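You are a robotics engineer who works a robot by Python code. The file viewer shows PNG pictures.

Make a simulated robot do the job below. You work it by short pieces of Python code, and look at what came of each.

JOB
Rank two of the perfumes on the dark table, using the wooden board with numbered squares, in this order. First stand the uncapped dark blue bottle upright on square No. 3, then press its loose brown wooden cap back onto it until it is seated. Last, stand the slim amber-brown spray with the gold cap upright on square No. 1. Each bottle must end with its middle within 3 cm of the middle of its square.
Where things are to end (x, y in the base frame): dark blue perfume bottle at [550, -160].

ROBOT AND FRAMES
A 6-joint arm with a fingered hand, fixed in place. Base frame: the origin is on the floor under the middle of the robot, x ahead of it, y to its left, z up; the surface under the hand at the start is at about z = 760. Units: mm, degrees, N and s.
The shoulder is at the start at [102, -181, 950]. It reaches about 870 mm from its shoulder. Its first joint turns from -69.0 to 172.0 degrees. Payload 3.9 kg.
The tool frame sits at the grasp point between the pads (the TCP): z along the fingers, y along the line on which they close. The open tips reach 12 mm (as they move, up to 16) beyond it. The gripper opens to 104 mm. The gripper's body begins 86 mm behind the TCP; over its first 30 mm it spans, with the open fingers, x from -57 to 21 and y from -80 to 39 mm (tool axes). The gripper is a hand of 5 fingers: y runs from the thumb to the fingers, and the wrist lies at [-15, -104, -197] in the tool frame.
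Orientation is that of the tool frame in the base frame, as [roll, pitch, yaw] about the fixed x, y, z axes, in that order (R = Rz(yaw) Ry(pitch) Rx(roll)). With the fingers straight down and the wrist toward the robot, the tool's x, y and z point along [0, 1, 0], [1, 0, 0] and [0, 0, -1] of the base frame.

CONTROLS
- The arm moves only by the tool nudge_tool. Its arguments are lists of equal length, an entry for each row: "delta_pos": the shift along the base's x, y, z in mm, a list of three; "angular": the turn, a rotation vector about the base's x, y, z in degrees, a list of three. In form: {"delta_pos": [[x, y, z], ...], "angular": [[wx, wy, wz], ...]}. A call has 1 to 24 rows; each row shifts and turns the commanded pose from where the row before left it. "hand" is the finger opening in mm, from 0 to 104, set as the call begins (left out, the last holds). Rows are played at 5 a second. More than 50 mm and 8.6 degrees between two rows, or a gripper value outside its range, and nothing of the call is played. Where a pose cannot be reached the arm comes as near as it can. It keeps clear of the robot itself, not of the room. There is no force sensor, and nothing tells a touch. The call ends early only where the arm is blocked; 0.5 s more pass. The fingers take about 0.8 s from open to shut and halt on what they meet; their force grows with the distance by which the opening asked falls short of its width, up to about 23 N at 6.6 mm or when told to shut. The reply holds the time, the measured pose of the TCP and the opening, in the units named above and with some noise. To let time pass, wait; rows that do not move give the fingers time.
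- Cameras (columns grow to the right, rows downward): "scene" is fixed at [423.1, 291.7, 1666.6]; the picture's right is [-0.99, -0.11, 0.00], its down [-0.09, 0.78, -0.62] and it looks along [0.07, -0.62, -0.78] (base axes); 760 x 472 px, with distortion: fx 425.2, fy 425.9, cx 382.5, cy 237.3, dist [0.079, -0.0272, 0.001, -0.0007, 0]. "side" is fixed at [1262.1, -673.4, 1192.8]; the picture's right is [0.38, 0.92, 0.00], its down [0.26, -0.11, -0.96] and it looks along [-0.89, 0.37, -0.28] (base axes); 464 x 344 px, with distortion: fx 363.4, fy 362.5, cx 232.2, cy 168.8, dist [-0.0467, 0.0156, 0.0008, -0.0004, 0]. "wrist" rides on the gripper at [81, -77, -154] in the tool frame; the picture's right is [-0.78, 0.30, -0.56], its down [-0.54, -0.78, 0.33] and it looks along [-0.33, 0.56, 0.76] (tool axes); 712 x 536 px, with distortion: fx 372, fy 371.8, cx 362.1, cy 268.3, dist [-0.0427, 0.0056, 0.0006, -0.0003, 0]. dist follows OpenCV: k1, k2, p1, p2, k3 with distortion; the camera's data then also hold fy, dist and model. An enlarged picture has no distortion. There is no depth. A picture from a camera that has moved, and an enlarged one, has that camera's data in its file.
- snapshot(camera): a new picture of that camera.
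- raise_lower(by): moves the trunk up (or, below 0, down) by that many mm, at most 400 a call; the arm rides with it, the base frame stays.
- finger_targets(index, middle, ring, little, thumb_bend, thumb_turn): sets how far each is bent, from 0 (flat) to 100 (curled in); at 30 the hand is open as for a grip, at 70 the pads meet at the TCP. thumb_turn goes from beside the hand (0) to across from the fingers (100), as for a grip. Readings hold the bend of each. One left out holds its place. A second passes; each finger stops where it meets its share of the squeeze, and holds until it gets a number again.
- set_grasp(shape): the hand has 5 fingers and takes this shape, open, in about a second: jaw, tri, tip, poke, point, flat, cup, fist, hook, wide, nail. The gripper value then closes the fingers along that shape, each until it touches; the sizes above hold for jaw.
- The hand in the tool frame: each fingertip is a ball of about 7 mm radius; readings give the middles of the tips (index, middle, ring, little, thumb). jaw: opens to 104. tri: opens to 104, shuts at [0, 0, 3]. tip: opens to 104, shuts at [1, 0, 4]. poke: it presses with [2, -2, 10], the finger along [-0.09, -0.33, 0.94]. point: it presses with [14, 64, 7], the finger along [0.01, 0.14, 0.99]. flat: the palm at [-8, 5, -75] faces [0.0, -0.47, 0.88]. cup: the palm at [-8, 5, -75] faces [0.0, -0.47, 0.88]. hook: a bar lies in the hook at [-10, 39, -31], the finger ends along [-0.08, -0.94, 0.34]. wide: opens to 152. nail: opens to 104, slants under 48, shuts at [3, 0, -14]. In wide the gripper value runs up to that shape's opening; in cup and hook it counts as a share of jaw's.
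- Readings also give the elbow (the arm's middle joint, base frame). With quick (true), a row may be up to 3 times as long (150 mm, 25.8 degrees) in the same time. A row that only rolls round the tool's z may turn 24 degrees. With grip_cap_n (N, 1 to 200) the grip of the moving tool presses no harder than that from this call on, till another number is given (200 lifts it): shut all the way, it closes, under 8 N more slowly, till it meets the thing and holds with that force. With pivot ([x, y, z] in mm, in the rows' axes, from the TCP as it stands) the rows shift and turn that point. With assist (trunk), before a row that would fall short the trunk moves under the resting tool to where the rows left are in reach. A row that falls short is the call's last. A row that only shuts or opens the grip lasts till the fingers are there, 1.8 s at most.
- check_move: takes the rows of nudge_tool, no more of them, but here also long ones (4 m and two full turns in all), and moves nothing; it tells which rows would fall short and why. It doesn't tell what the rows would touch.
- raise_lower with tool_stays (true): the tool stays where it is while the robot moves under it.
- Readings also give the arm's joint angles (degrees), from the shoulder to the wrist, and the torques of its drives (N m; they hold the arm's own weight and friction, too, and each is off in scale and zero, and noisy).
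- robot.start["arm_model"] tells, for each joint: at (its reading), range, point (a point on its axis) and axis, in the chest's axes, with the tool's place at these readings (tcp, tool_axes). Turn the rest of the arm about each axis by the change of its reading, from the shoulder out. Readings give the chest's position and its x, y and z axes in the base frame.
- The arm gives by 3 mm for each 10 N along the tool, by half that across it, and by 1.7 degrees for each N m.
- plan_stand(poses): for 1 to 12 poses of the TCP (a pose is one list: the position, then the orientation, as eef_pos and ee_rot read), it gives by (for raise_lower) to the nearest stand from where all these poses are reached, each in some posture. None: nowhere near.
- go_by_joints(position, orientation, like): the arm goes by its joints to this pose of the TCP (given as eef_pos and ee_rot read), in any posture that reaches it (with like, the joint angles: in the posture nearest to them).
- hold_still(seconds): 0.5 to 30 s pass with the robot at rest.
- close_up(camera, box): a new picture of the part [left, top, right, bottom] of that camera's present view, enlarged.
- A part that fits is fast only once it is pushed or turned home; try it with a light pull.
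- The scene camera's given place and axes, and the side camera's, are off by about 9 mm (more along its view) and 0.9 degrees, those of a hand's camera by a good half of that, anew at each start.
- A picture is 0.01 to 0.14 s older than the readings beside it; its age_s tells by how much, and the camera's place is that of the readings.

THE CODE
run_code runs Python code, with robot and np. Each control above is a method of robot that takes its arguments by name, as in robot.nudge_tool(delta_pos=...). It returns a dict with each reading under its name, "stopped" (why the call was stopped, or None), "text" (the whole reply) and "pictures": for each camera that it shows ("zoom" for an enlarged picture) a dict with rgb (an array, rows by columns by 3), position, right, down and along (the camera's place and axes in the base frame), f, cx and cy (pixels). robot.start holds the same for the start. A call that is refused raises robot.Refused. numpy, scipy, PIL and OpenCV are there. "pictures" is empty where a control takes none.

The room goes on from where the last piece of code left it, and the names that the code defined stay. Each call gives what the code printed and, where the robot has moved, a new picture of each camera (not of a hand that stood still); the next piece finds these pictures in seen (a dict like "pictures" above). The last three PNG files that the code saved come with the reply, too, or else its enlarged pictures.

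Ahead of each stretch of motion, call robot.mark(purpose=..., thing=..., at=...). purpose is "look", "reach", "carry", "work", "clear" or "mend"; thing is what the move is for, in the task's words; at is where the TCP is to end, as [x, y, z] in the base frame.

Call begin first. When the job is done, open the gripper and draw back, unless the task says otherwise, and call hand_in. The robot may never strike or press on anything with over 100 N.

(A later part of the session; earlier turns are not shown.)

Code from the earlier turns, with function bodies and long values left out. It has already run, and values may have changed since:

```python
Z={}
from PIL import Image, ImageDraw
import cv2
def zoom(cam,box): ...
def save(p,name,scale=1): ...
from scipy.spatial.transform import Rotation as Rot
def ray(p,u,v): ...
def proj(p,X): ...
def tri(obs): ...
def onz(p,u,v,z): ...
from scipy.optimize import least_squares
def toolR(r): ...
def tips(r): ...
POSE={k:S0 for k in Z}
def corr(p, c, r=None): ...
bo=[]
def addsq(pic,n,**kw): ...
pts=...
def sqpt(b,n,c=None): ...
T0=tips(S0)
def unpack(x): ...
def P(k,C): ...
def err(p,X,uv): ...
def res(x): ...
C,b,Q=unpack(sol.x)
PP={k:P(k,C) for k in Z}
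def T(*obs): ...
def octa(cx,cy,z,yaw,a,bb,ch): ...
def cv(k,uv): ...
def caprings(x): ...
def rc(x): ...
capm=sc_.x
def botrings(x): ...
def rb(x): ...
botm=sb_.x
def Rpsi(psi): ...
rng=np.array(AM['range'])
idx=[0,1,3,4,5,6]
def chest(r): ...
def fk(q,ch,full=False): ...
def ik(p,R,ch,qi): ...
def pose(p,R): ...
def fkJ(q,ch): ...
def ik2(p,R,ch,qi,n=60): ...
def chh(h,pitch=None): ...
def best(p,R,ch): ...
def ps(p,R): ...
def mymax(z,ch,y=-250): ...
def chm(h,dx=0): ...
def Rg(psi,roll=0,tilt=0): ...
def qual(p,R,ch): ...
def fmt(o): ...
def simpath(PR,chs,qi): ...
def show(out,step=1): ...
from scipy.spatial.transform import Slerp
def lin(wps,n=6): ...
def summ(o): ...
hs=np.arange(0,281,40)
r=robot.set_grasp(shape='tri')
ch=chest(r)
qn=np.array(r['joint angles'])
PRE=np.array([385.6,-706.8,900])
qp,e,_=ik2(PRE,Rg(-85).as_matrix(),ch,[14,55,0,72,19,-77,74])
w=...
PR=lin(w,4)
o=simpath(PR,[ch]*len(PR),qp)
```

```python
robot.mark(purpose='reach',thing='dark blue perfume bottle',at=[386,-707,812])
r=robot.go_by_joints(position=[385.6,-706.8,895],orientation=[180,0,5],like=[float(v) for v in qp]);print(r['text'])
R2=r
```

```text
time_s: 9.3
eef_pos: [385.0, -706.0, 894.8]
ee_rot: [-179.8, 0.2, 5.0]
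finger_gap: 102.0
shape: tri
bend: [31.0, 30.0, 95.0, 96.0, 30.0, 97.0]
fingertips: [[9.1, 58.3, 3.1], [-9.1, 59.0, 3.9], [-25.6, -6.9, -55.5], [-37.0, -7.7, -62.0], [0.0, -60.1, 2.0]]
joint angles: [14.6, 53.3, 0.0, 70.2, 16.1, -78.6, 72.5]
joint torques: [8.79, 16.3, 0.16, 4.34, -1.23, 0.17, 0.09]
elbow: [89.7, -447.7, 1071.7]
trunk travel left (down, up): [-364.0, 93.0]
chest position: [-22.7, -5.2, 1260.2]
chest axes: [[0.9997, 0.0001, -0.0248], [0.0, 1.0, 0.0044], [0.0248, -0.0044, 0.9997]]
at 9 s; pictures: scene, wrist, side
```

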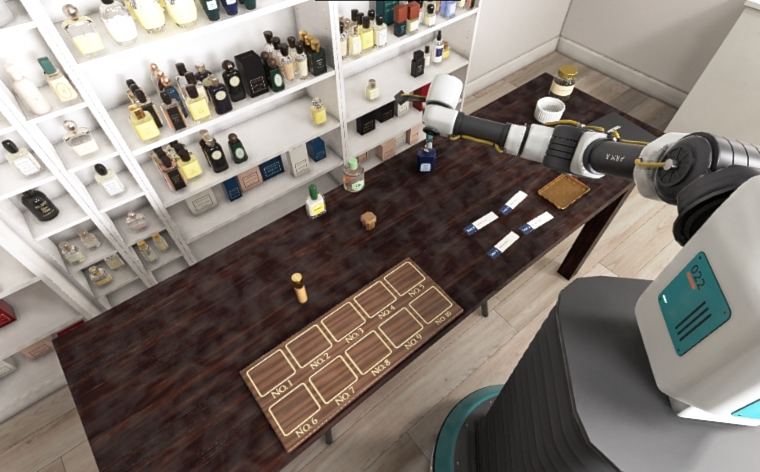

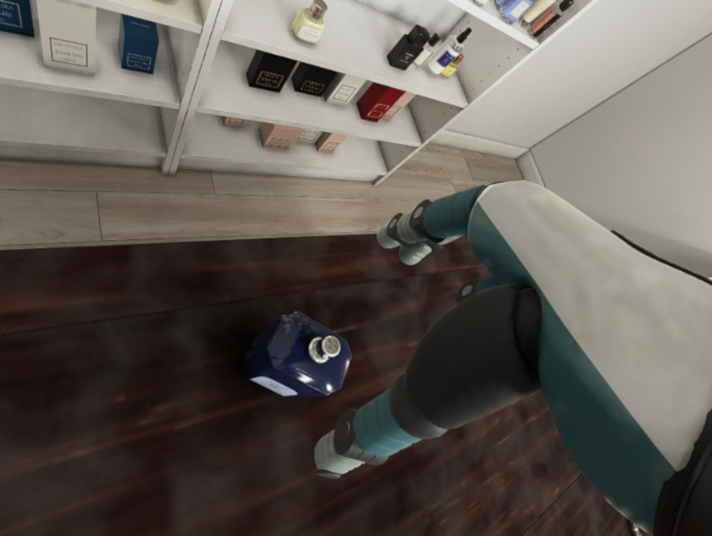

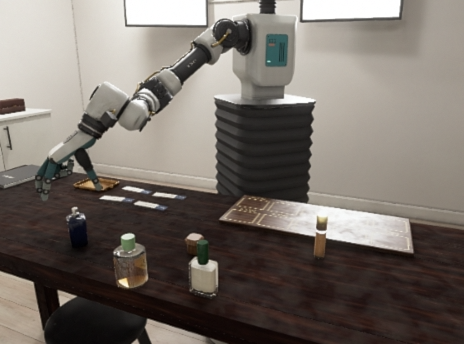

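```python
def Z2(name,cam,box,r):
    Z[name]=zoom(cam,box);POSE[name]=r;PP[name]=P(name,C);return PP[name]
def overlay(name,X,fn,scale=1,col=(255,0,0),lines=None):
    im=Image.fromarray(Z[name]['rgb']);im=im.resize((int(im.width*scale),int(im.height*scale)),Image.BICUBIC);d=ImageDraw.Draw(im)
    if X is not None:
      for u,v in (proj(PP[name],X)+.5)*scale-.5:
        d.line([u-4,v,u+4,v],fill=col);d.line([u,v-4,u,v+4],fill=col)
    for L in (lines or []):
        uv=(proj(PP[name],L)+.5)*scale-.5
        d.line([tuple(a) for a in uv]+[tuple(uv[0])],fill=(0,255,0))
    im.save(fn)
Z2('w2b','wrist',[230,290,380,410],R2)
Z2('d2h','side',[15,130,135,260],R2)
X=np.r_[botrings(botm)[0],botrings(botm)[1],[Q['nozzle']]]
overlay('w2b',X,'a.png',1.5)
overlay('d2h',np.r_[tips(R2),[Q['nozzle']]],'b.png',2.5)
```

```text
at 9 s; pictures: a.png, b.png
```

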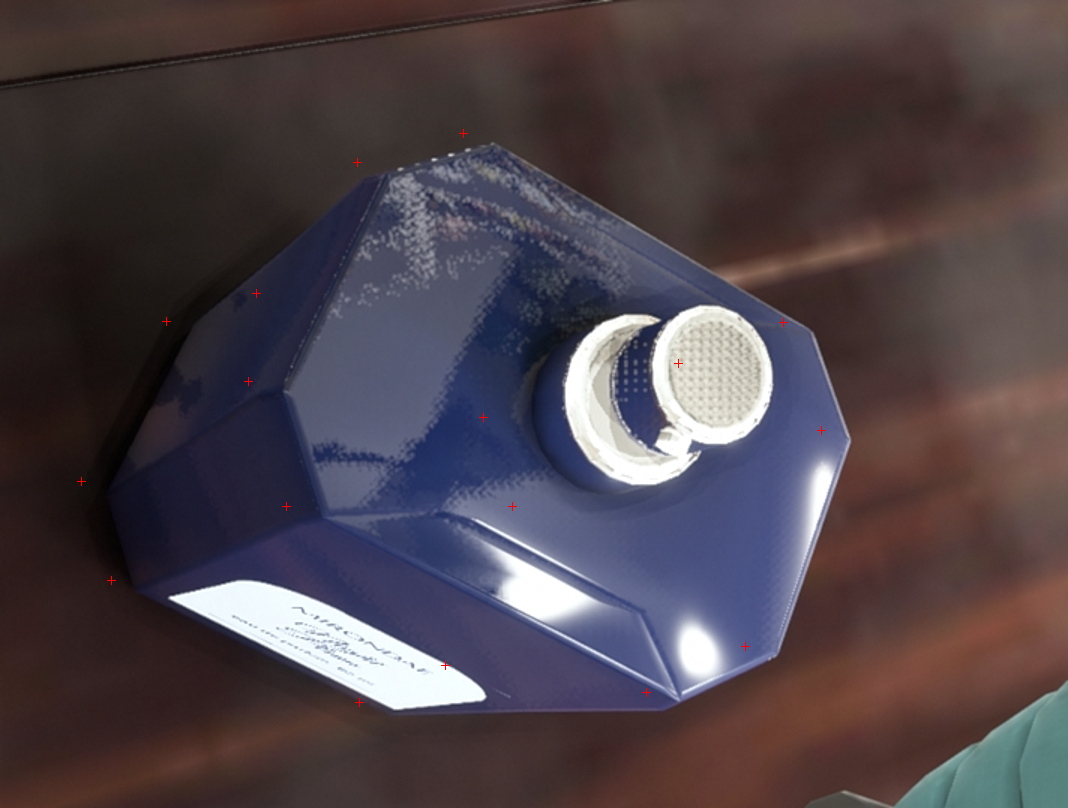

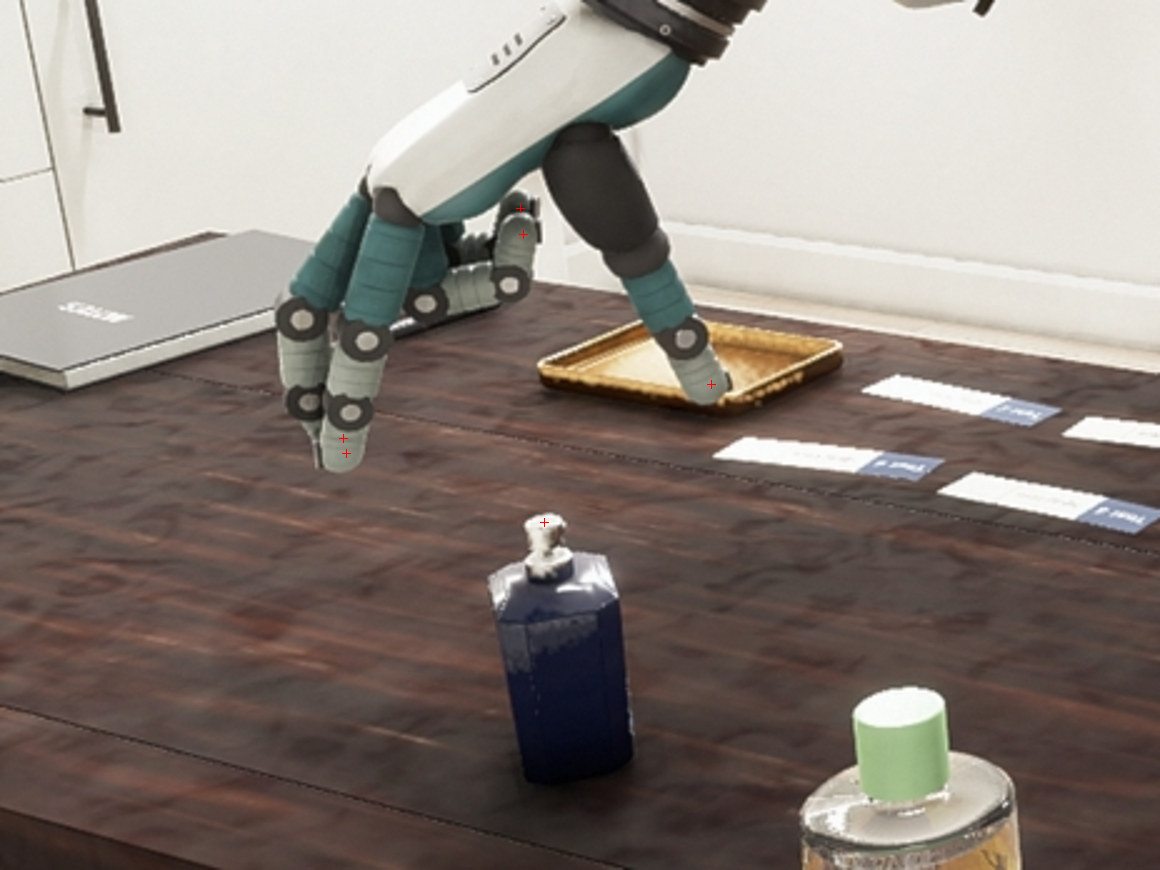

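```python
def totool(X,r): return (np.array(X)-r['eef_pos'])@toolR(r)
def onplane(p,u,v,X0,n):
    o,d=ray(p,u,v);return o+d*((np.array(X0)-o)@n)/(d@n)
Rt=toolR(R2)
for uv in ((427,303),(511,284),(427,322),(511,304)):
    print(totool(onplane(PP['d2h'],uv[0]/2.5,uv[1]/2.5,np.array(R2['eef_pos'])+Rt[:,0]*-19,Rt[:,0]),R2))
Z2('w2f','wrist',[365,205,455,275],R2)
Z2('w2t','wrist',[300,405,400,485],R2)
def circ(name,X,rad,n=24):
    p=PP[name];d=np.array(X)-p['position'];d/=np.linalg.norm(d);a=np.cross(d,[0,0,1]);a/=np.linalg.norm(a);b_=np.cross(d,a)
    t=np.linspace(0,2*np.pi,n,endpoint=False)
    return X+rad*(np.outer(np.cos(t),a)+np.outer(np.sin(t),b_))
T2=tips(R2)
overlay('w2f',T2[:2],'a.png',1.3,lines=[circ('w2f',T2[0],7),circ('w2f',T2[1],7)])
overlay('w2t',T2[4:],'b.png',1.3,lines=[circ('w2t',T2[4],7)])
```

```text
[-19.    26.8  -36.87]
[-19.    -0.41 -39.65]
[-19.    27.71 -30.05]
[-19.     0.5  -32.38]
at 9 s; pictures: a.png, b.png
```

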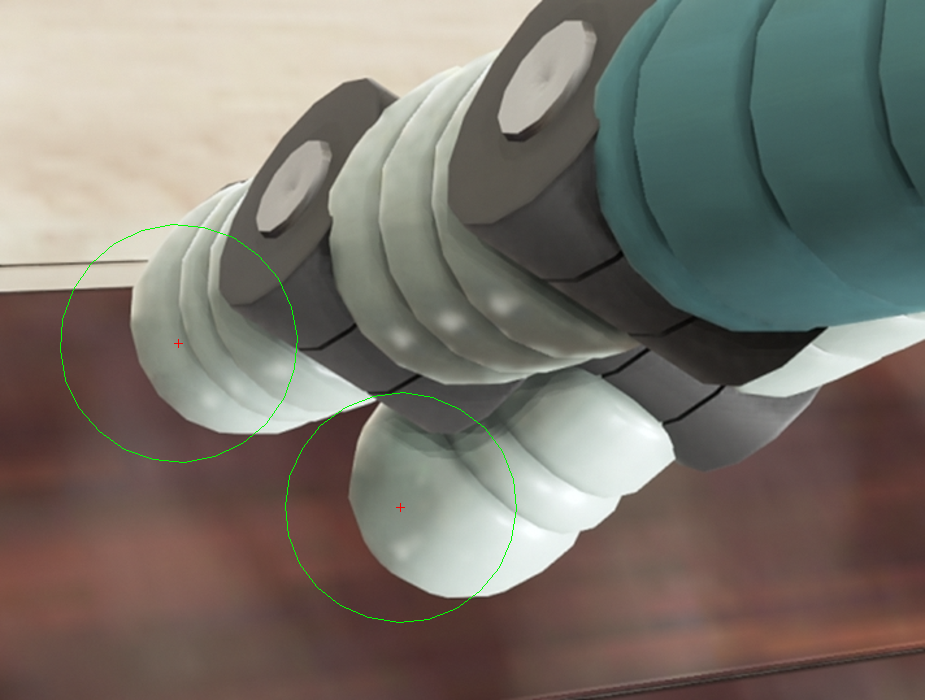

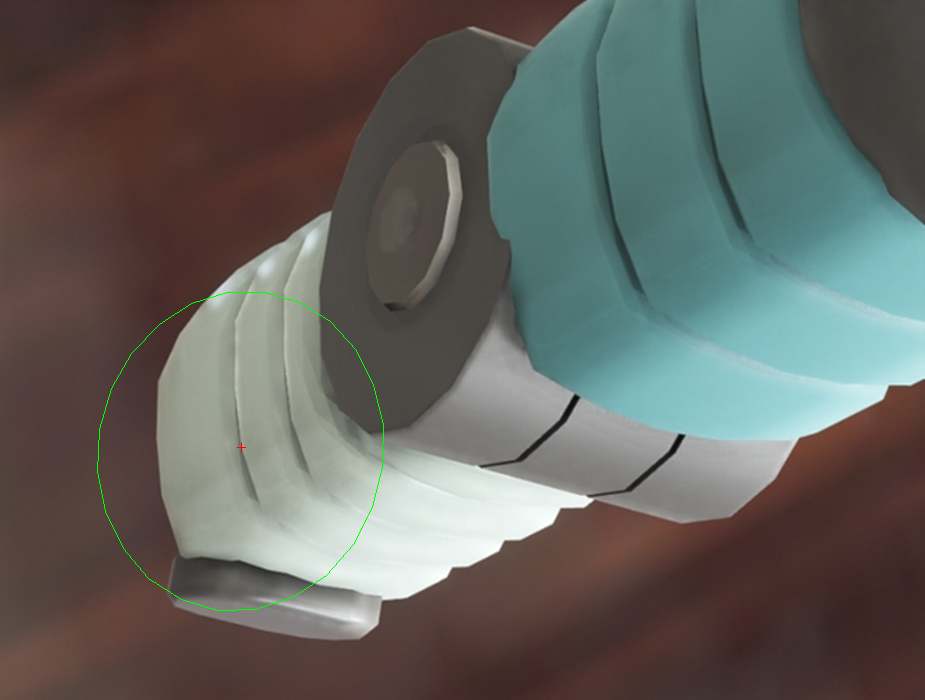

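```python
for k in ('wb','wc','w2b','w2f','w2t'):
    r_=POSE[k];print(k,totool(Z[k]['position'],r_),np.round(Z[k]['along']@toolR(r_),4).tolist(),np.round(Z[k]['right']@toolR(r_),4).tolist())
def s_(u,v,s): return ((u+.5)/s-.5,(v+.5)/s-.5)
pts['nozzle'].append(('w2b',*s_(715,375,1.5)))
pts['collar']=[('sb',381,187),('wb',443,290),('db',204,97),('w2b',*s_(640,400,1.5))]
pts['shA']=[('sb',318,251),('wb',352,152),('w2b',*s_(326,517,1.5))]
pts['shB']=[('sb',442,254),('wb',323,372),('w2b',*s_(680,699,1.5))]
pts['shC']=[('sb',470,238),('wb',338,433),('w2b',*s_(777,655,1.5))]
pts['shD']=[('sb',466,189),('wb',430,455),('w2b',*s_(850,438,1.5))]
pts['shE']=[('sb',315,169),('wb',486,203),('w2b',*s_(495,144,1.5))]
known=[('sb',T0[4],(578,240),1.5),('sb',T0[0],(84,222),1.5),('dH',T0[0],(295,283),1.5),('dH',T0[1],(254,292),1.5),('dH',T0[2],(211,283),1.5),
 ('d2h',T2[0],s_(343,452,2.5),1.2),('d2h',T2[4],s_(706,384,2.5),1.2)]
# fingertips in the wrist camera: tool-frame points
ktool=[('w2f',R2['fingertips'][0],s_(248,318,1.3),.7),('w2f',R2['fingertips'][1],s_(463,487,1.3),.7),('w2t',R2['fingertips'][4],s_(300,440,1.3),1.0)]
def runBA(verbose=True):
    global C,b,Q,PP,DP
    names=list(pts);used=set(k for k,*_ in bo)|set(o[0] for n in pts for o in pts[n])|set(k for k,*_ in known)|set(k for k,*_ in ktool)
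    ts=sorted(set(POSE[k]['time_s'] for k in used if k[0]=='w'))
    def un(x):
        C={'s':x[0:6],'d':x[6:12],'w':x[12:18]};n=26+3*len(names)
        return C,x[18:26],{m:x[26+3*i:29+3*i] for i,m in enumerate(names)},{t:x[n+6*i:n+6*i+6] for i,t in enumerate(ts)}
    def PK(k,C,D):
        p=P(k,C)
        if k[0]=='w' and POSE[k]['time_s'] in D: p=corr(p,D[POSE[k]['time_s']])
        return p
    def res(x):
        C,b,Q,D=un(x);o=[]
        PPk={k:PK(k,C,D) for k in used}
        for k,s in(('s',1),('d',1),('w',.55)):o+=list(C[k][:3]/(6*s))+list(C[k][3:]/(.55*s))
        for t in D:o+=list(D[t][:3]/.6)+list(D[t][3:]/.12)
        for k,n,c,uv in bo:o+=list(err(PPk[k],sqpt(b,n,c),uv)/0.8)
        for n in names:
            for k,u,v in pts[n]:o+=list(err(PPk[k],Q[n],(u,v))/0.5)
        for k,X,uv,s in known:o+=list(err(PPk[k],X,uv)/s)
        for k,X,uv,s in ktool:o+=list(err(P(k,C),toolR(POSE[k])@np.array(X)+POSE[k]['eef_pos'],uv)/s)
        return np.array(o)
    x0=np.r_[C['s'],C['d'],C['w'],b,np.concatenate([tri([(P(k,C),u,v) for k,u,v in pts[n]])[0] for n in names]),np.zeros(6*len(ts))]
    sol=least_squares(res,x0,loss='soft_l1')
    C,b,Q,DP=un(sol.x);PP={k:PK(k,C,DP) for k in Z}
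    if verbose:
        print(C,b,DP,sep='\n');print({k:v for k,v in Q.items()});print('rms',np.sqrt(np.mean(sol.fun**2)),sol.fun[-2*(len(known)+len(ktool)):])
        print('sq3',sqpt(b,3),'sq1',sqpt(b,1))
runBA()
botm=least_squares(rb,botm).x;capm=least_squares(rc,capm).x;print(botm,capm,sep='\n')
```

```text
wb [  81.97  -76.97 -152.22] [-0.334, 0.5562, 0.7609] [-0.7755, 0.2967, -0.5573]
wc [  81.97  -76.97 -152.22] [-0.334, 0.5562, 0.7609] [-0.7755, 0.2967, -0.5573]
w2b [  80.51  -75.56 -155.12] [-0.3336, 0.5556, 0.7616] [-0.7775, 0.2948, -0.5556]
w2f [  80.51  -75.56 -155.12] [-0.3336, 0.5556, 0.7616] [-0.7775, 0.2948, -0.5556]
w2t [  80.51  -75.56 -155.12] [-0.3336, 0.5556, 0.7616] [-0.7775, 0.2948, -0.5556]
{'s': array([-1.86,  0.45,  6.43,  0.46,  0.6 , -0.5 ]), 'd': array([-14.68,   6.55,  -6.23,  -0.21,  -0.43,  -0.21]), 'w': array([ 3.04, -5.94,  6.2 ,  0.05, -0.04, -0.08])}
[ 550.2  -156.08  772.48  -45.05   79.33   64.55   93.98   94.74]
{0.0: array([ 0.04, -0.32,  0.53, -0.09, -0.06, -0.01]), 9.3: array([ 0.05, -0.02, -0.01, -0.01, -0.01, -0.01])}
{'nozzle': array([ 384.49, -705.37,  850.85]), 'cap': array([ 529.38, -458.83,  797.31]), 'amber': array([ 658.92, -208.1 ,  861.19]), 'jas': array([ 680.9 , -487.46,  865.74]), 'lily': array([ 592.02, -609.32,  859.08]), 'collar': array([ 384.46, -705.46,  836.27]), 'shA': array([ 402.56, -683.65,  826.77]), 'shB': array([ 363.49, -687.53,  826.18]), 'shC': array([ 355.14, -696.7 ,  824.74]), 'shD': array([ 357.53, -719.79,  825.4 ]), 'shE': array([ 405.7 , -723.35,  825.92])}
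rms 0.7018521611806652 [-0.17 -0.62  0.2  -1.1   0.05 -0.43  0.01 -1.22 -0.28  0.13 -0.51  0.33
  0.5   0.02 -1.17  0.46 -0.72  0.13  0.38 -0.51]
sq3 [ 550.2  -156.08  772.48] sq1 [683.23 -23.3  772.48]
[ 384.41 -705.45    5.12  761.18  825.63   24.05   18.1    28.04   19.88
    7.98    8.23]
[ 529.49 -458.76  -45.1   760.04  786.4   793.18  797.54   14.75   18.85
   15.01    0.42]
at 9 s; pictures: none, as the robot has not moved
```

```python
for i in range(6):
    s=robot.snapshot(camera='wrist');p=s['pictures']['wrist']
    print(s.get('time_s'),s.get('eef_pos'),s.get('ee_rot'),p['position'],np.round(p['along'],4).tolist())
print(s.keys(),s['text'])
for k in ('w2b','w2f','w2t'):print(Z[k]['position'])
print(seen['wrist']['position'])
```

```text
None None None [ 459.2 -624.2 1049.9] [-0.2868, -0.5801, -0.7624]
None None None [ 459.2 -624.2 1049.9] [-0.2868, -0.5801, -0.7624]
None None None [ 459.2 -624.2 1049.9] [-0.2868, -0.5801, -0.7624]
None None None [ 459.2 -624.2 1049.9] [-0.2868, -0.5801, -0.7624]
None None None [ 459.2 -624.2 1049.9] [-0.2868, -0.5801, -0.7624]
None None None [ 459.2 -624.2 1049.9] [-0.2868, -0.5801, -0.7624]
dict_keys(['stopped', 'text', 'taken', 'pictures']) taken
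[ 459.2 -624.2 1049.9]
[ 459.2 -624.2 1049.9]
[ 459.2 -624.2 1049.9]
[ 459.2 -624.2 1049.9]
at 9 s; pictures: none, as the robot has not moved
```

```python
CMD=[np.array([385.6,-706.8,895.]),Rg(-85)]
def rows(PR):
    dp=[];an=[];p,R=CMD
    for p2,R2_ in PR:
        dp.append([float(v) for v in np.array(p2)-p]);an.append([float(v) for v in np.degrees((R2_*R.inv()).as_rotvec())]);p,R=np.array(p2,float),R2_
    return dp,an
def play(PR,**kw):
    global LAST
    dp,an=rows(PR)
    r=robot.nudge_tool(delta_pos=dp,angular=an,**kw)
    CMD[0]=np.array(PR[-1][0],float);CMD[1]=PR[-1][1];LAST=r
    print('stopped',r['stopped'],'t',r['time_s'],'pos',r['eef_pos'],'cmd',CMD[0],'rot',r['ee_rot'],'gap',r['finger_gap'],'q',r['joint angles'],'trunk',r['trunk travel left (down, up)'])
    if r['stopped']: print(r['text'])
    return r
def ease(n): 
    t=np.arange(1,n+1)/n;return t*t*(3-2*t)
def line(p,R,n,start=None):
    p0,R0=start or CMD
    sl=Slerp([0,1],Rot.concatenate([R0,R]))
    return [(p0+(np.array(p,float)-p0)*t,sl(min(t,1))) for t in ease(n)]
def grip(h,**kw): return play([(CMD[0],CMD[1])],hand=h,**kw)
robot.mark(purpose='reach',thing='dark blue perfume bottle',at=[384.4,-705.4,810])
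r=play(line([384.4,-705.4,810],Rg(-85),6),hand=72)
print(r['fingertips'])
```

```text
stopped None t 11.0 pos [384.9, -705.9, 811.2] cmd [ 384.4 -705.4  810. ] rot [-179.8, 0.2, 5.0] gap 72.2 q [18.2, 44.5, 0.0, 55.6, 7.4, -66.3, 71.5] trunk [-364.0, 93.0]
[[9.1, 41.7, 4.0], [-8.3, 44.1, 3.9], [-25.6, -6.9, -55.5], [-35.7, -8.9, -62.2], [0.3, -44.5, 3.0]]
at 11 s; pictures: scene, wrist, side
```

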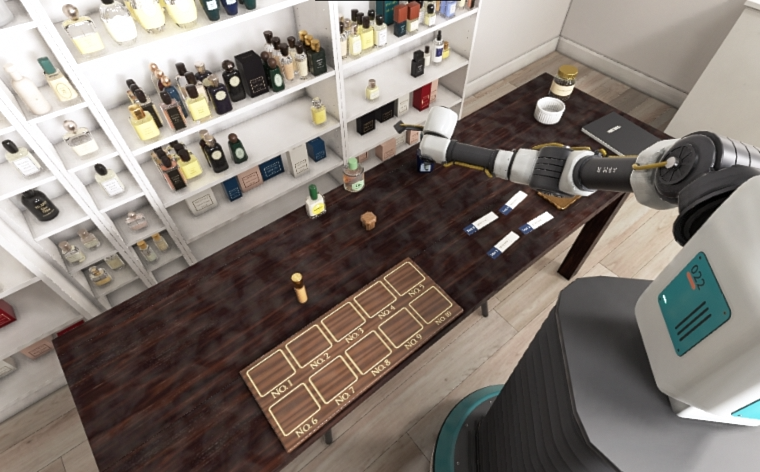

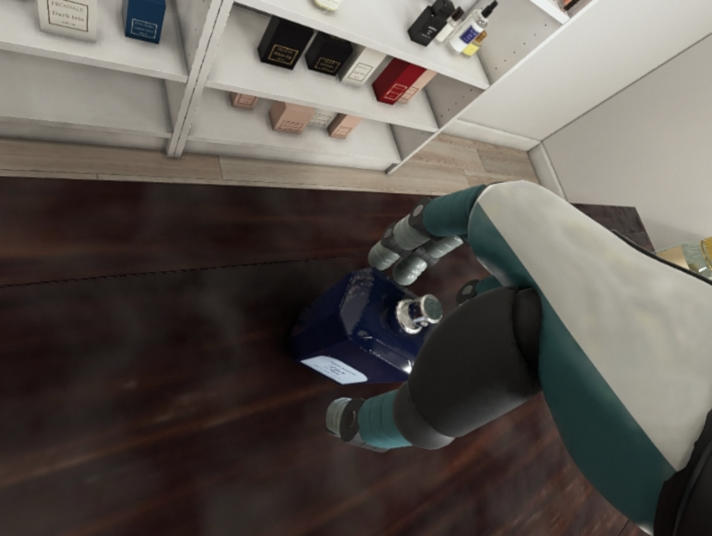

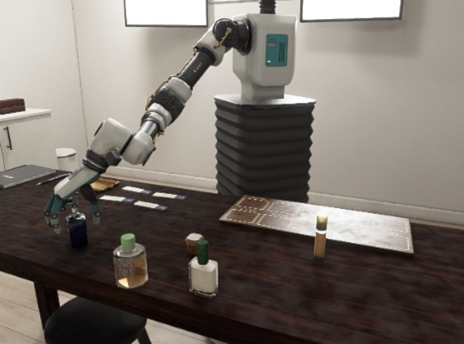

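```python
R3=r
Z2('w3b','wrist',[285,250,465,400],R3)
Z2('d3b','side',[35,180,115,255],R3)
r=grip(0);R4=r;print(r['fingertips'],r['bend'])
Z2('w4b','wrist',[285,250,465,400],R4)
Z2('d4b','side',[35,180,115,255],R4)
X=np.r_[botrings(botm)[0],botrings(botm)[1],[Q['nozzle']]]
overlay('w3b',X,'a.png',1.3);overlay('w4b',X,'b.png',1.3);overlay('d4b',np.r_[X,tips(R4)],'c.png',2)
for k in('w3b','w4b'):print(totool(Z[k]['position'],POSE[k]),Z[k]['position'])
```

```text
stopped None t 13.4 pos [384.5, -706.2, 810.8] cmd [ 384.4 -705.4  810. ] rot [-179.7, 0.2, 5.0] gap 29.7 q [18.1, 44.6, 0.0, 55.6, 7.4, -66.3, 71.5] trunk [-364.0, 93.0]
[[8.9, 22.4, 3.4], [-9.4, 23.3, 4.2], [-25.8, -7.0, -60.1], [-35.2, -6.8, -67.2], [-0.7, -26.2, 2.7]] [58.0, 58.0, 98.0, 100.0, 56.0, 100.0]
[  82.42  -77.9  -153.32] [ 460.8 -621.6  964.5]
[  82.42  -78.17 -153.28] [ 460.4 -621.9  964.2]
at 13 s; pictures: scene, wrist, side, a.png, b.png, c.png
```

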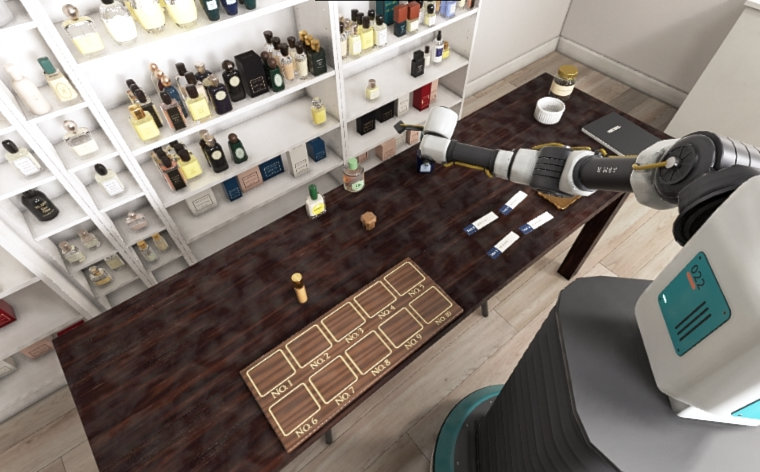

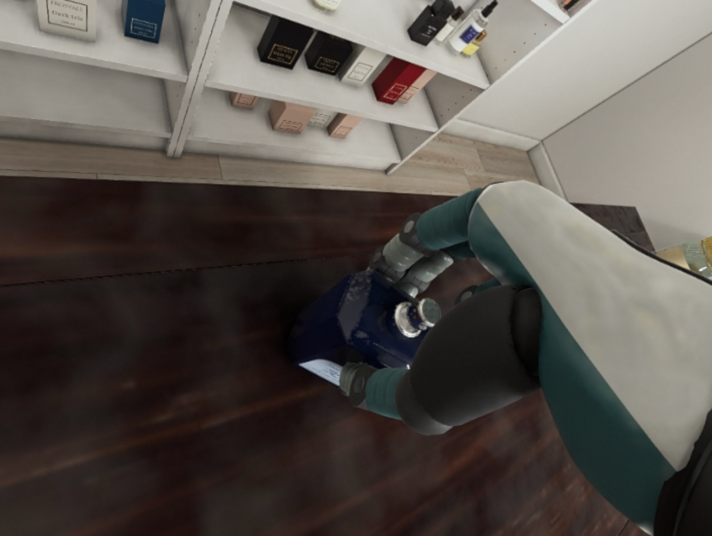

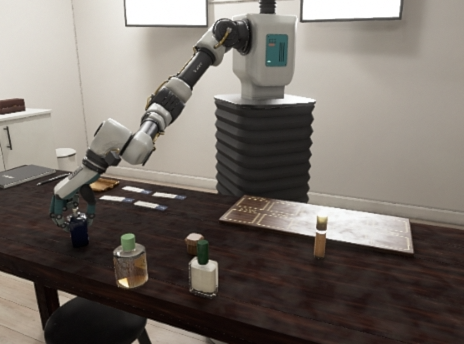

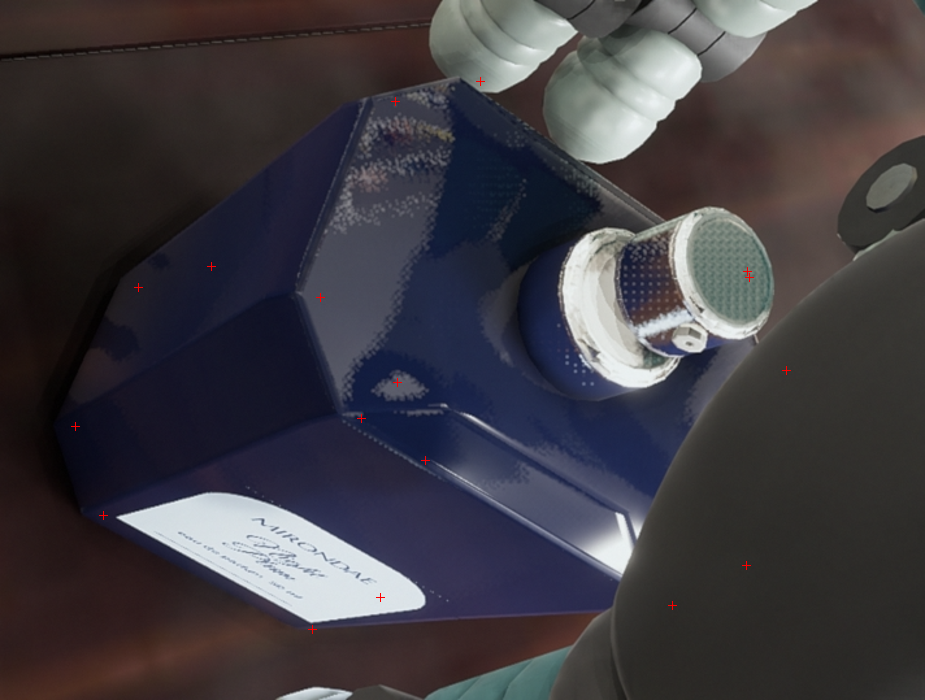

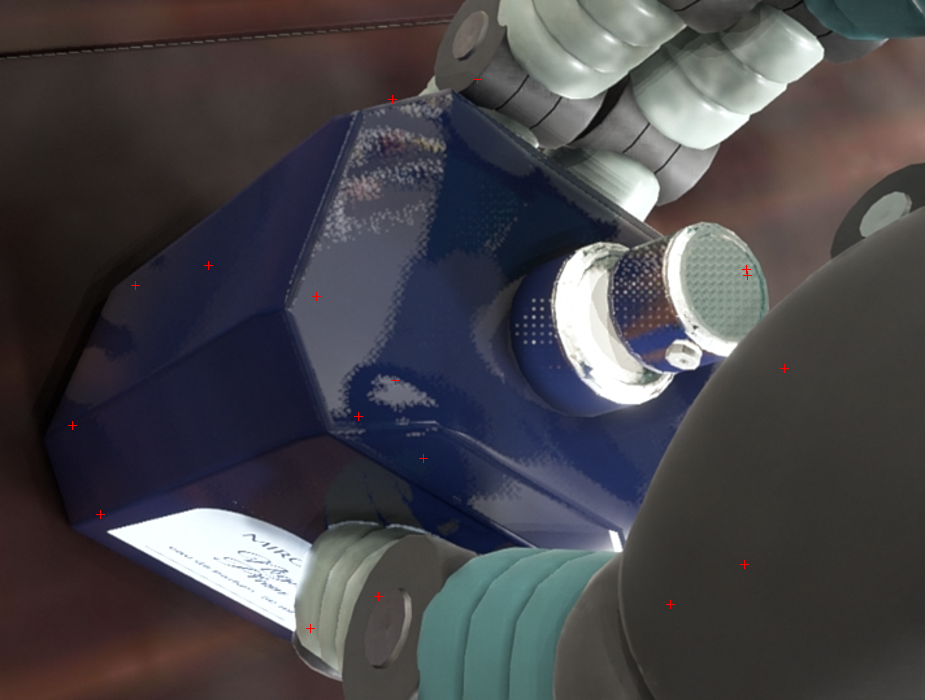

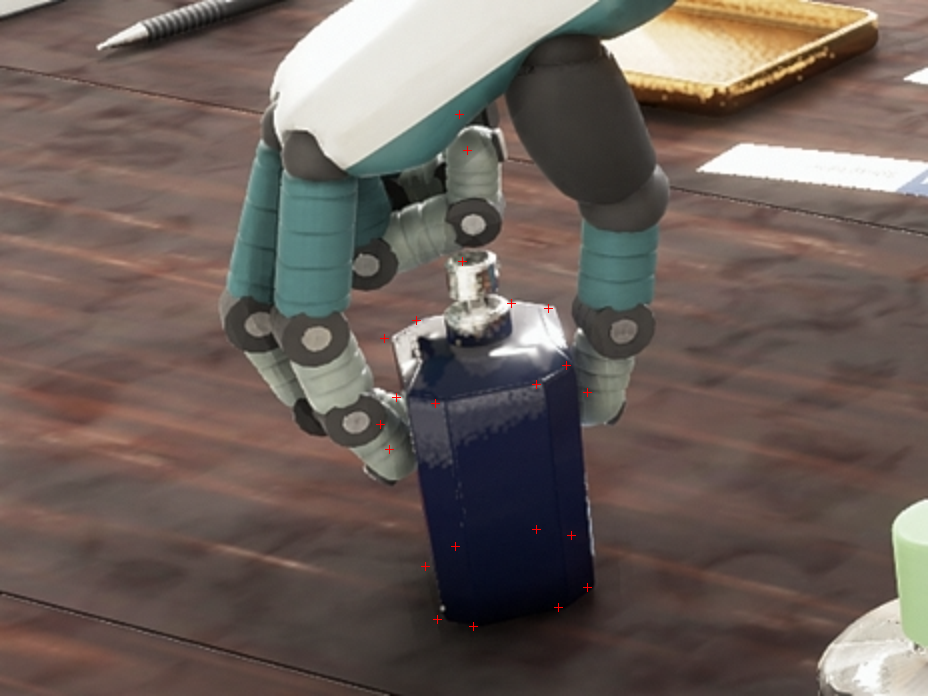

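```python
from scipy.interpolate import CubicSpline, PchipInterpolator
def flow(wps,n,roll=0):
    # wps: list of (x,y,z,psi), first = present pose; smooth path with eased ends
    W=np.array(wps,float)
    seg=np.maximum(np.linalg.norm(np.diff(W[:,:3],axis=0),axis=1),np.abs(np.diff(W[:,3]))*5.5)
    s=np.r_[0,np.cumsum(seg)];f=PchipInterpolator(s,W)
    v=np.minimum(np.minimum(np.arange(n)+.8,np.arange(n)[::-1]+.5)/3.,1);t=np.cumsum(v)/v.sum()
    o=f(t*s[-1]);o[-1]=W[-1]
    PR=[(a[:3],Rg(a[3],roll)) for a in o]
    dp,an=rows(PR);print('max step',np.linalg.norm(dp,axis=1).max().round(1),np.linalg.norm(an,axis=1).max().round(1))
    return PR
def chk(PR):
    dp,an=rows(PR);print(robot.check_move(delta_pos=dp,angular=an)['text'])
    o=simpath(PR,[chest(LAST)]*len(PR),LAST['joint angles']);print(summ(o),np.round(o[-1][0][idx]))
SQ3=np.array([550.2,-157.0]);psi3=20
off=Rg(psi3).apply([0,-2,0])[:2]
TP=SQ3-off;print(TP)
PRc=flow([(*CMD[0],-85),(385,-704,850,-85),(405,-640,878,-72),(480,-420,880,-28),(545,-200,868,15),(*TP,842,psi3)],22)
chk(PRc)
for p,R in PRc:print(p,round(R.as_euler('xyz',degrees=True)[2]-90))
```

```text
[ 552.08 -156.32]
max step 38.9 7.1
every row is in reach
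fingertips at the last pose, as now bent (base frame): [[569.0, -140.0, 838.0], [577.0, -157.0, 838.0], [554.0, -182.0, 902.0], [558.0, -192.0, 909.0], [527.0, -165.0, 839.0]]
maxerr 0.0 minsv 59 margin 17 [ 23.  -6.  91.   6. -77. -19.]
[ 384.44 -705.32  820.68] -85
[ 384.73 -704.63  841.75] -85
[ 387.81 -695.12  861.17] -83
[ 398.55 -660.4   875.06] -76
[ 409.03 -627.66  878.26] -70
[ 419.08 -597.77  878.79] -63
[ 429.48 -567.71  879.22] -57
[ 440.08 -537.49  879.53] -51
[ 450.72 -507.13  879.76] -45
[ 461.26 -476.68  879.91] -39
[ 471.54 -446.14  879.98] -33
[ 481.42 -415.53  880.  ] -27
[ 491.46 -384.55  879.74] -21
[ 501.76 -353.17  879.06] -14
[ 511.99 -321.64  877.92] -7
[ 521.79 -290.2   876.26] -1
[ 530.83 -259.08  874.06] 5
[ 538.76 -228.53  871.27] 11
[ 545.24 -198.78  867.82] 15
[ 549.38 -174.94  855.97] 18
[ 551.44 -160.96  845.38] 20
[ 552.08 -156.32  842.  ] 20
at 13 s; pictures: scene, wrist, side
```

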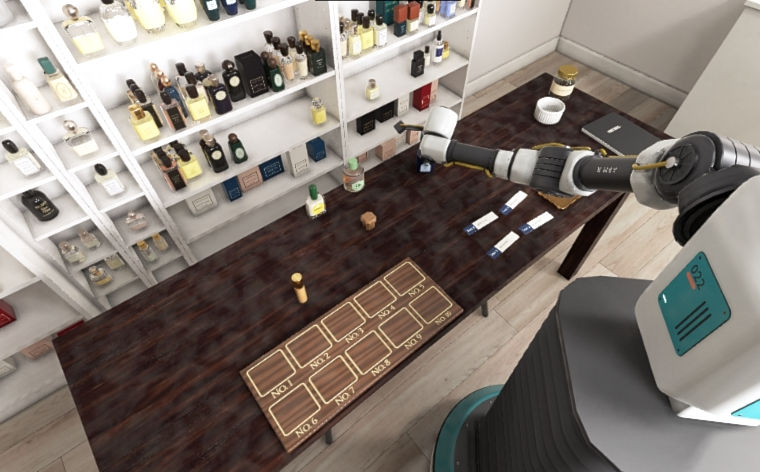

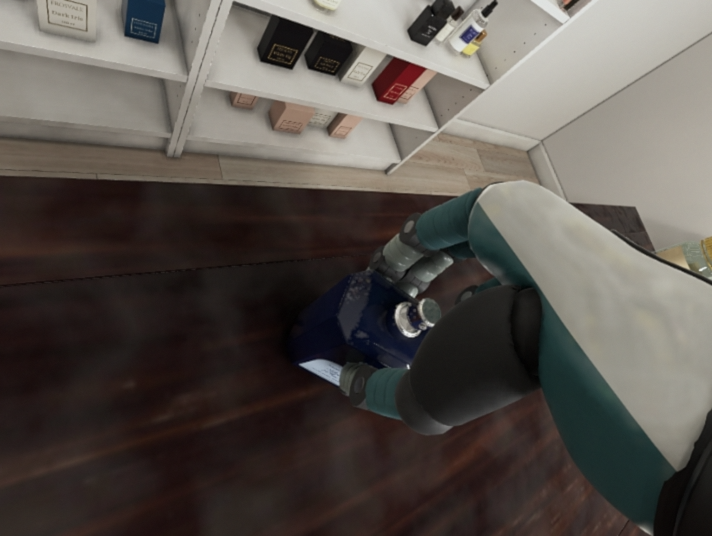

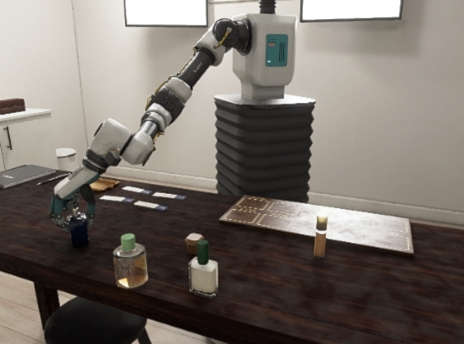

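```python
robot.mark(purpose='carry',thing='dark blue perfume bottle',at=[552,-156,822])
r=play(PRc[:3]);R5=r
Z2('w5b','wrist',[285,250,465,400],R5)
a=Z['w4b']['rgb'];b5=Z['w5b']['rgb']
save(np.concatenate([a,b5],1),'a.png')
```

```text
stopped None t 14.6 pos [387.4, -695.1, 862.0] cmd [ 387.81 -695.12  861.17] rot [180.0, 0.0, 6.6] gap 28.4 q [13.3, 49.9, 0.0, 68.7, 13.1, -74.8, 72.7] trunk [-364.0, 93.0]
at 15 s; pictures: scene, wrist, side, a.png
```

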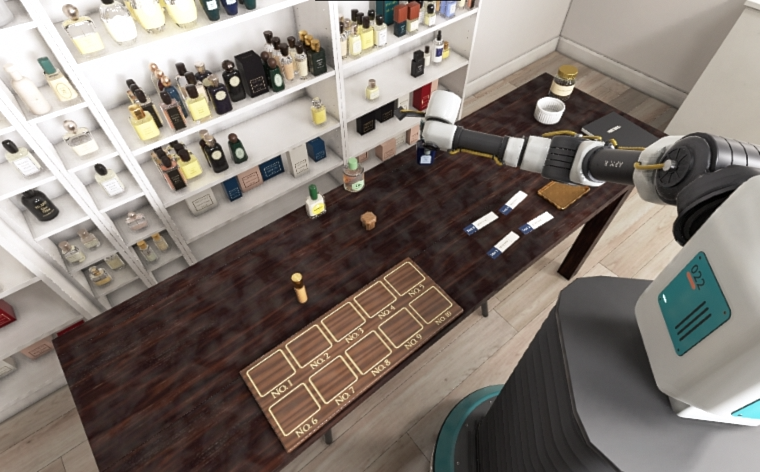

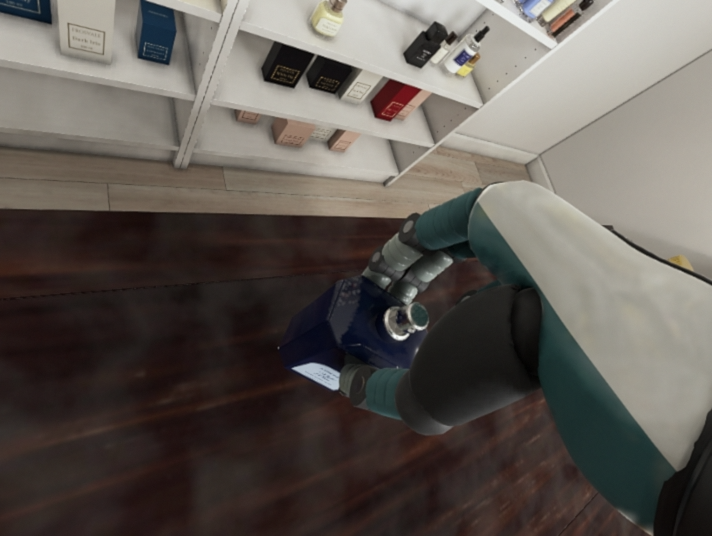

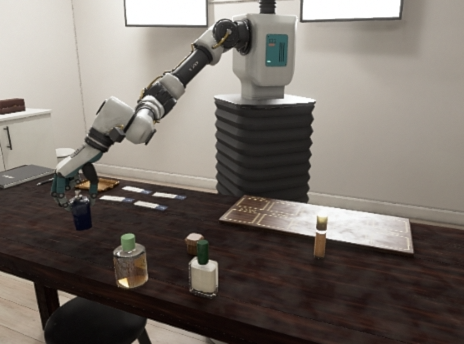

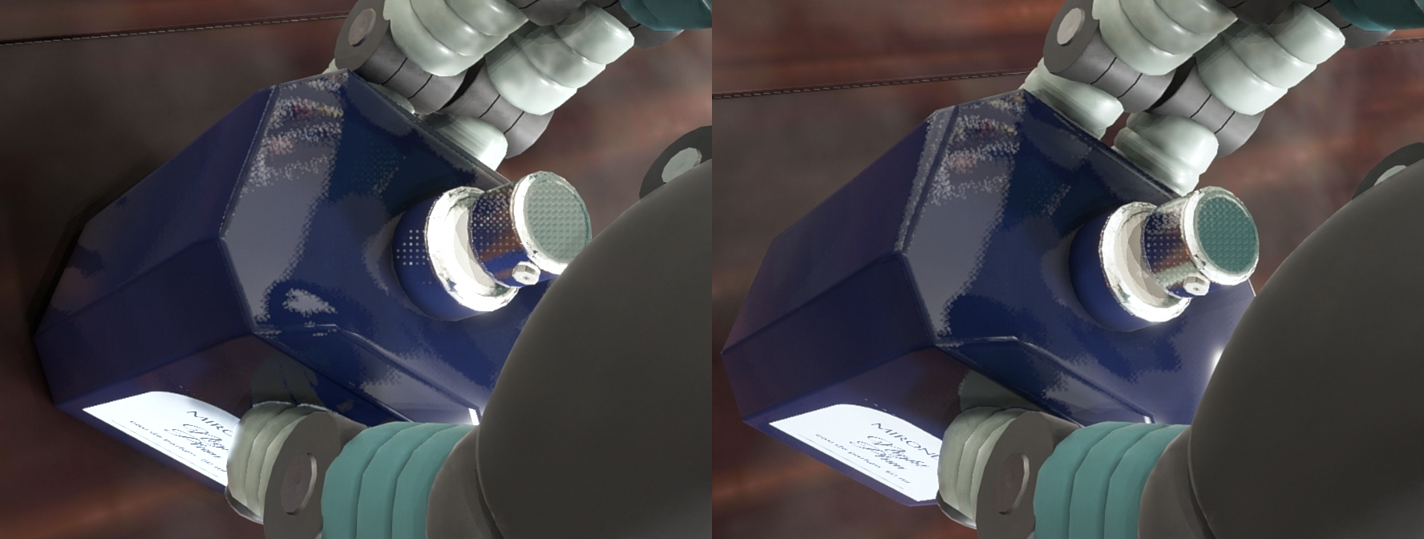

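```python
Z2('w5c','wrist',[285,250,465,400],R5)
Z2('d5b','side',[35,160,125,240],R5)
print(R5['fingertips'],R5['bend'])
print(np.abs(Z['w5c']['rgb'].astype(int)-Z['w5b']['rgb']).mean())
# bottle model in own frame (origin at base centre)
Z0=760.0
def botmodel():
    m=botm.copy();m[:3]=0
    lo,hi=botrings(m);lo[:,2]-=Z0;hi[:,2]-=Z0
    return np.r_[lo,hi,[[0,0,Q['nozzle'][2]-Z0],[0,0,Q['collar'][2]-Z0]]]
BM=botmodel()
def fitpose(M,obs,x0,prior=None):
    # obs: (pic,index or None,u,v); x: pos+rotvec(deg)
    def f(x):
        X=Rot.from_rotvec(np.radians(x[3:])).apply(M)+x[:3];o=[]
        for k,i,u,v in obs:
            pr=proj(PP[k],X);d=pr-[u,v]
            j=i if i is not None else np.argmin((d**2).sum(1))
            o+=list(d[j]*((X[j]-PP[k]['position'])@PP[k]['along'])/PP[k]['f'])
        if prior is not None:o+=list((x-x0)*prior)
        return np.array(o)
    s=least_squares(f,np.array(x0,float));return s.x,np.sqrt(np.mean(s.fun**2))
print(BM)
o4=[('w4b',16,548,215),('w4b',17,470,248),('w4b',9,252,331),('w4b',8,222,238),('w4b',15,272,86),('w4b',14,348,70),('w4b',1,54,404),('w4b',0,35,338)]
o5=[('w5b',16,1222-712,234),('w5b',17,1148-712,262),('w5b',9,940-712,346),('w5b',8,902-712,252),('w5b',15,944-712,111),('w5b',14,1023-712,89),('w5b',1,743-712,420),('w5b',0,722-712,353),('w5b',2,925-712,505)]
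for o,r_ in((o4,R4),(o5,R5)):
    x,e=fitpose(BM,o,[*r_['eef_pos'][:2],r_['eef_pos'][2]-50,0,0,5]);print(x,e,totool(x[:3],r_))
overlay('d5b',np.r_[Rot.from_rotvec(np.radians(x[3:])).apply(BM)+x[:3],tips(R5)],'a.png',2.2)
save(Z['w5c'],'b.png')
```

```text
[[8.9, 22.4, 3.4], [-8.2, 22.2, 4.5], [-24.4, -3.3, -65.2], [-36.6, -5.5, -71.2], [-0.7, -26.2, 2.7]] [58.0, 58.0, 100.0, 100.0, 56.0, 100.0]
7.444410859338628
[[ 24.05  10.12   1.18]
 [ 16.07  18.1    1.18]
 [-16.07  18.1    1.18]
 [-24.05  10.12   1.18]
 [-24.05 -10.12   1.18]
 [-16.07 -18.1    1.18]
 [ 16.07 -18.1    1.18]
 [ 24.05 -10.12   1.18]
 [ 28.04  11.66  65.63]
 [ 19.82  19.88  65.63]
 [-19.82  19.88  65.63]
 [-28.04  11.66  65.63]
 [-28.04 -11.66  65.63]
 [-19.82 -19.88  65.63]
 [ 19.82 -19.88  65.63]
 [ 28.04 -11.66  65.63]
 [  0.     0.    90.85]
 [  0.     0.    76.27]]
[ 386.24 -703.1   757.54    0.68   -0.31    5.67] 0.3209184759726901 [ 2.19 -2.66 53.26]
[ 388.89 -690.67  803.42    0.68    0.46    8.63] 0.7465523127112303 [ 1.99 -4.23 58.58]
at 15 s; pictures: a.png, b.png
```

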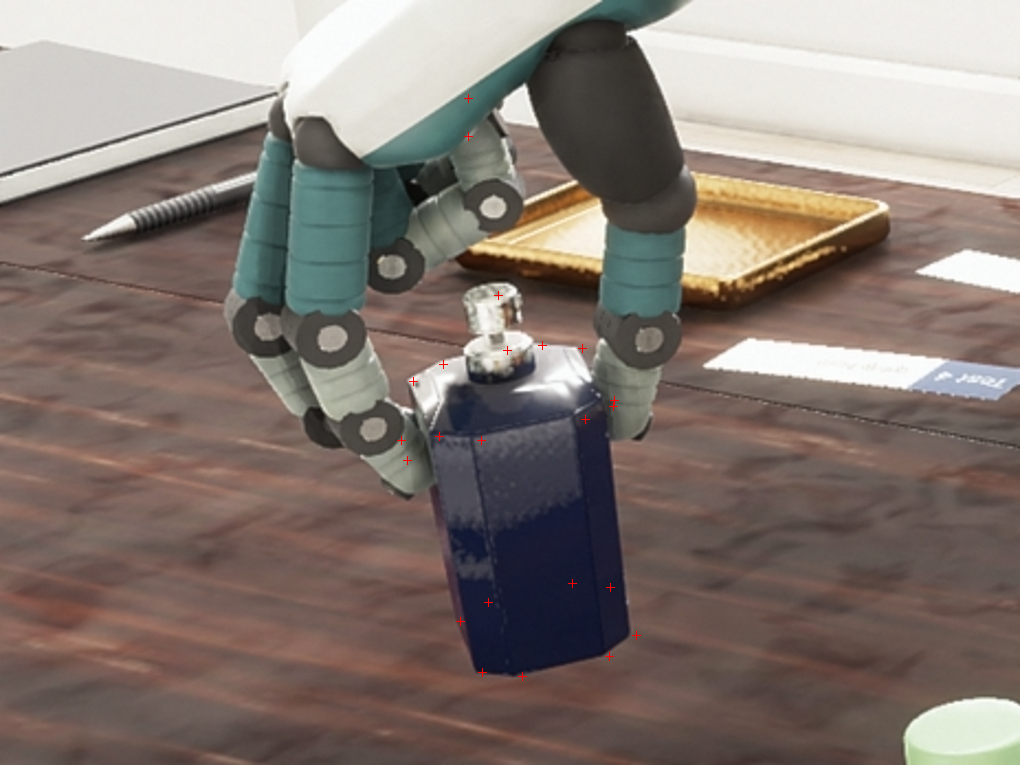

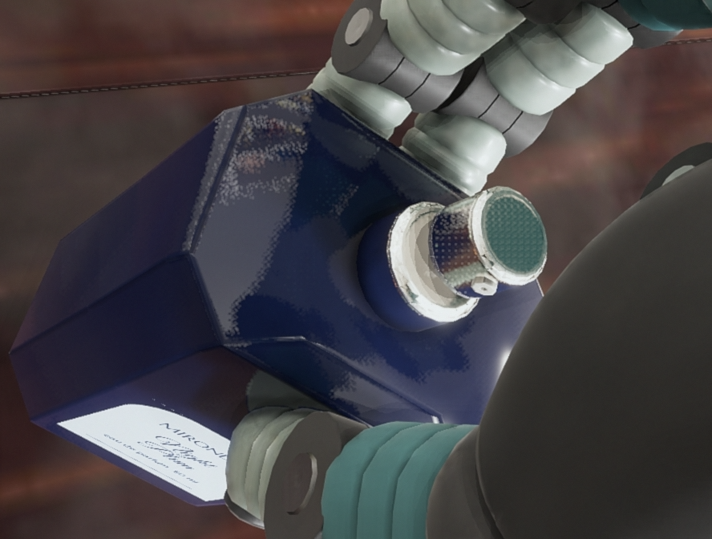

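```python
print(R3['joint torques'],R4['joint torques'],R5['joint torques'])
r=robot.hold_still(seconds=0.5);R6=r;print(r['text'])
Z2('w6b','wrist',[285,250,465,400],R6)
save(np.concatenate([Z['w5c']['rgb'],Z['w6b']['rgb']],1),'a.png')
def shift(a,b_,box):
    x0,y0,x1,y1=box
    g=lambda im:cv2.cvtColor(im,cv2.COLOR_RGB2GRAY).astype(np.float32)
    m=cv2.matchTemplate(g(b_),g(a)[y0:y1,x0:x1],cv2.TM_CCOEFF_NORMED);_,mx,_,l=cv2.minMaxLoc(m)
    return l[0]-x0,l[1]-y0,round(mx,2)
print(shift(Z['w5b']['rgb'],Z['w5c']['rgb'],(380,180,550,330)),shift(Z['w5c']['rgb'],Z['w6b']['rgb'],(380,180,550,330)),shift(Z['w5c']['rgb'],Z['w6b']['rgb'],(50,395,220,510)))
```

```text
[9.26, 14.81, -0.16, 4.2, -1.26, 0.36, 0.1] [10.01, 14.81, -0.07, 4.78, -1.24, 0.23, -0.03] [10.09, 15.95, -0.04, 4.47, -1.49, 0.41, 0.01]
time_s: 15.1
eef_pos: [387.6, -695.0, 861.9]
ee_rot: [-179.9, 0.0, 6.6]
finger_gap: 28.4
shape: tri
bend: [58.0, 58.0, 100.0, 100.0, 56.0, 100.0]
fingertips: [[8.9, 22.4, 3.4], [-8.2, 22.2, 4.5], [-24.4, -3.3, -65.2], [-36.6, -5.5, -71.2], [-0.7, -26.2, 2.7]]
joint angles: [13.3, 49.9, 0.0, 68.6, 13.2, -74.8, 72.7]
joint torques: [10.08, 15.91, -0.3, 4.74, -1.59, 0.36, 0.08]
elbow: [90.7, -435.0, 1060.4]
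trunk travel left (down, up): [-364.0, 93.0]
chest position: [-22.5, -5.4, 1260.1]
chest axes: [[0.9997, 0.0001, -0.0249], [0.0, 1.0, 0.0046], [0.0249, -0.0046, 0.9997]]
(0, 0, 1.0) (0, 0, 1.0) (0, 0, 1.0)
at 15 s; pictures: scene, wrist, side, a.png
```

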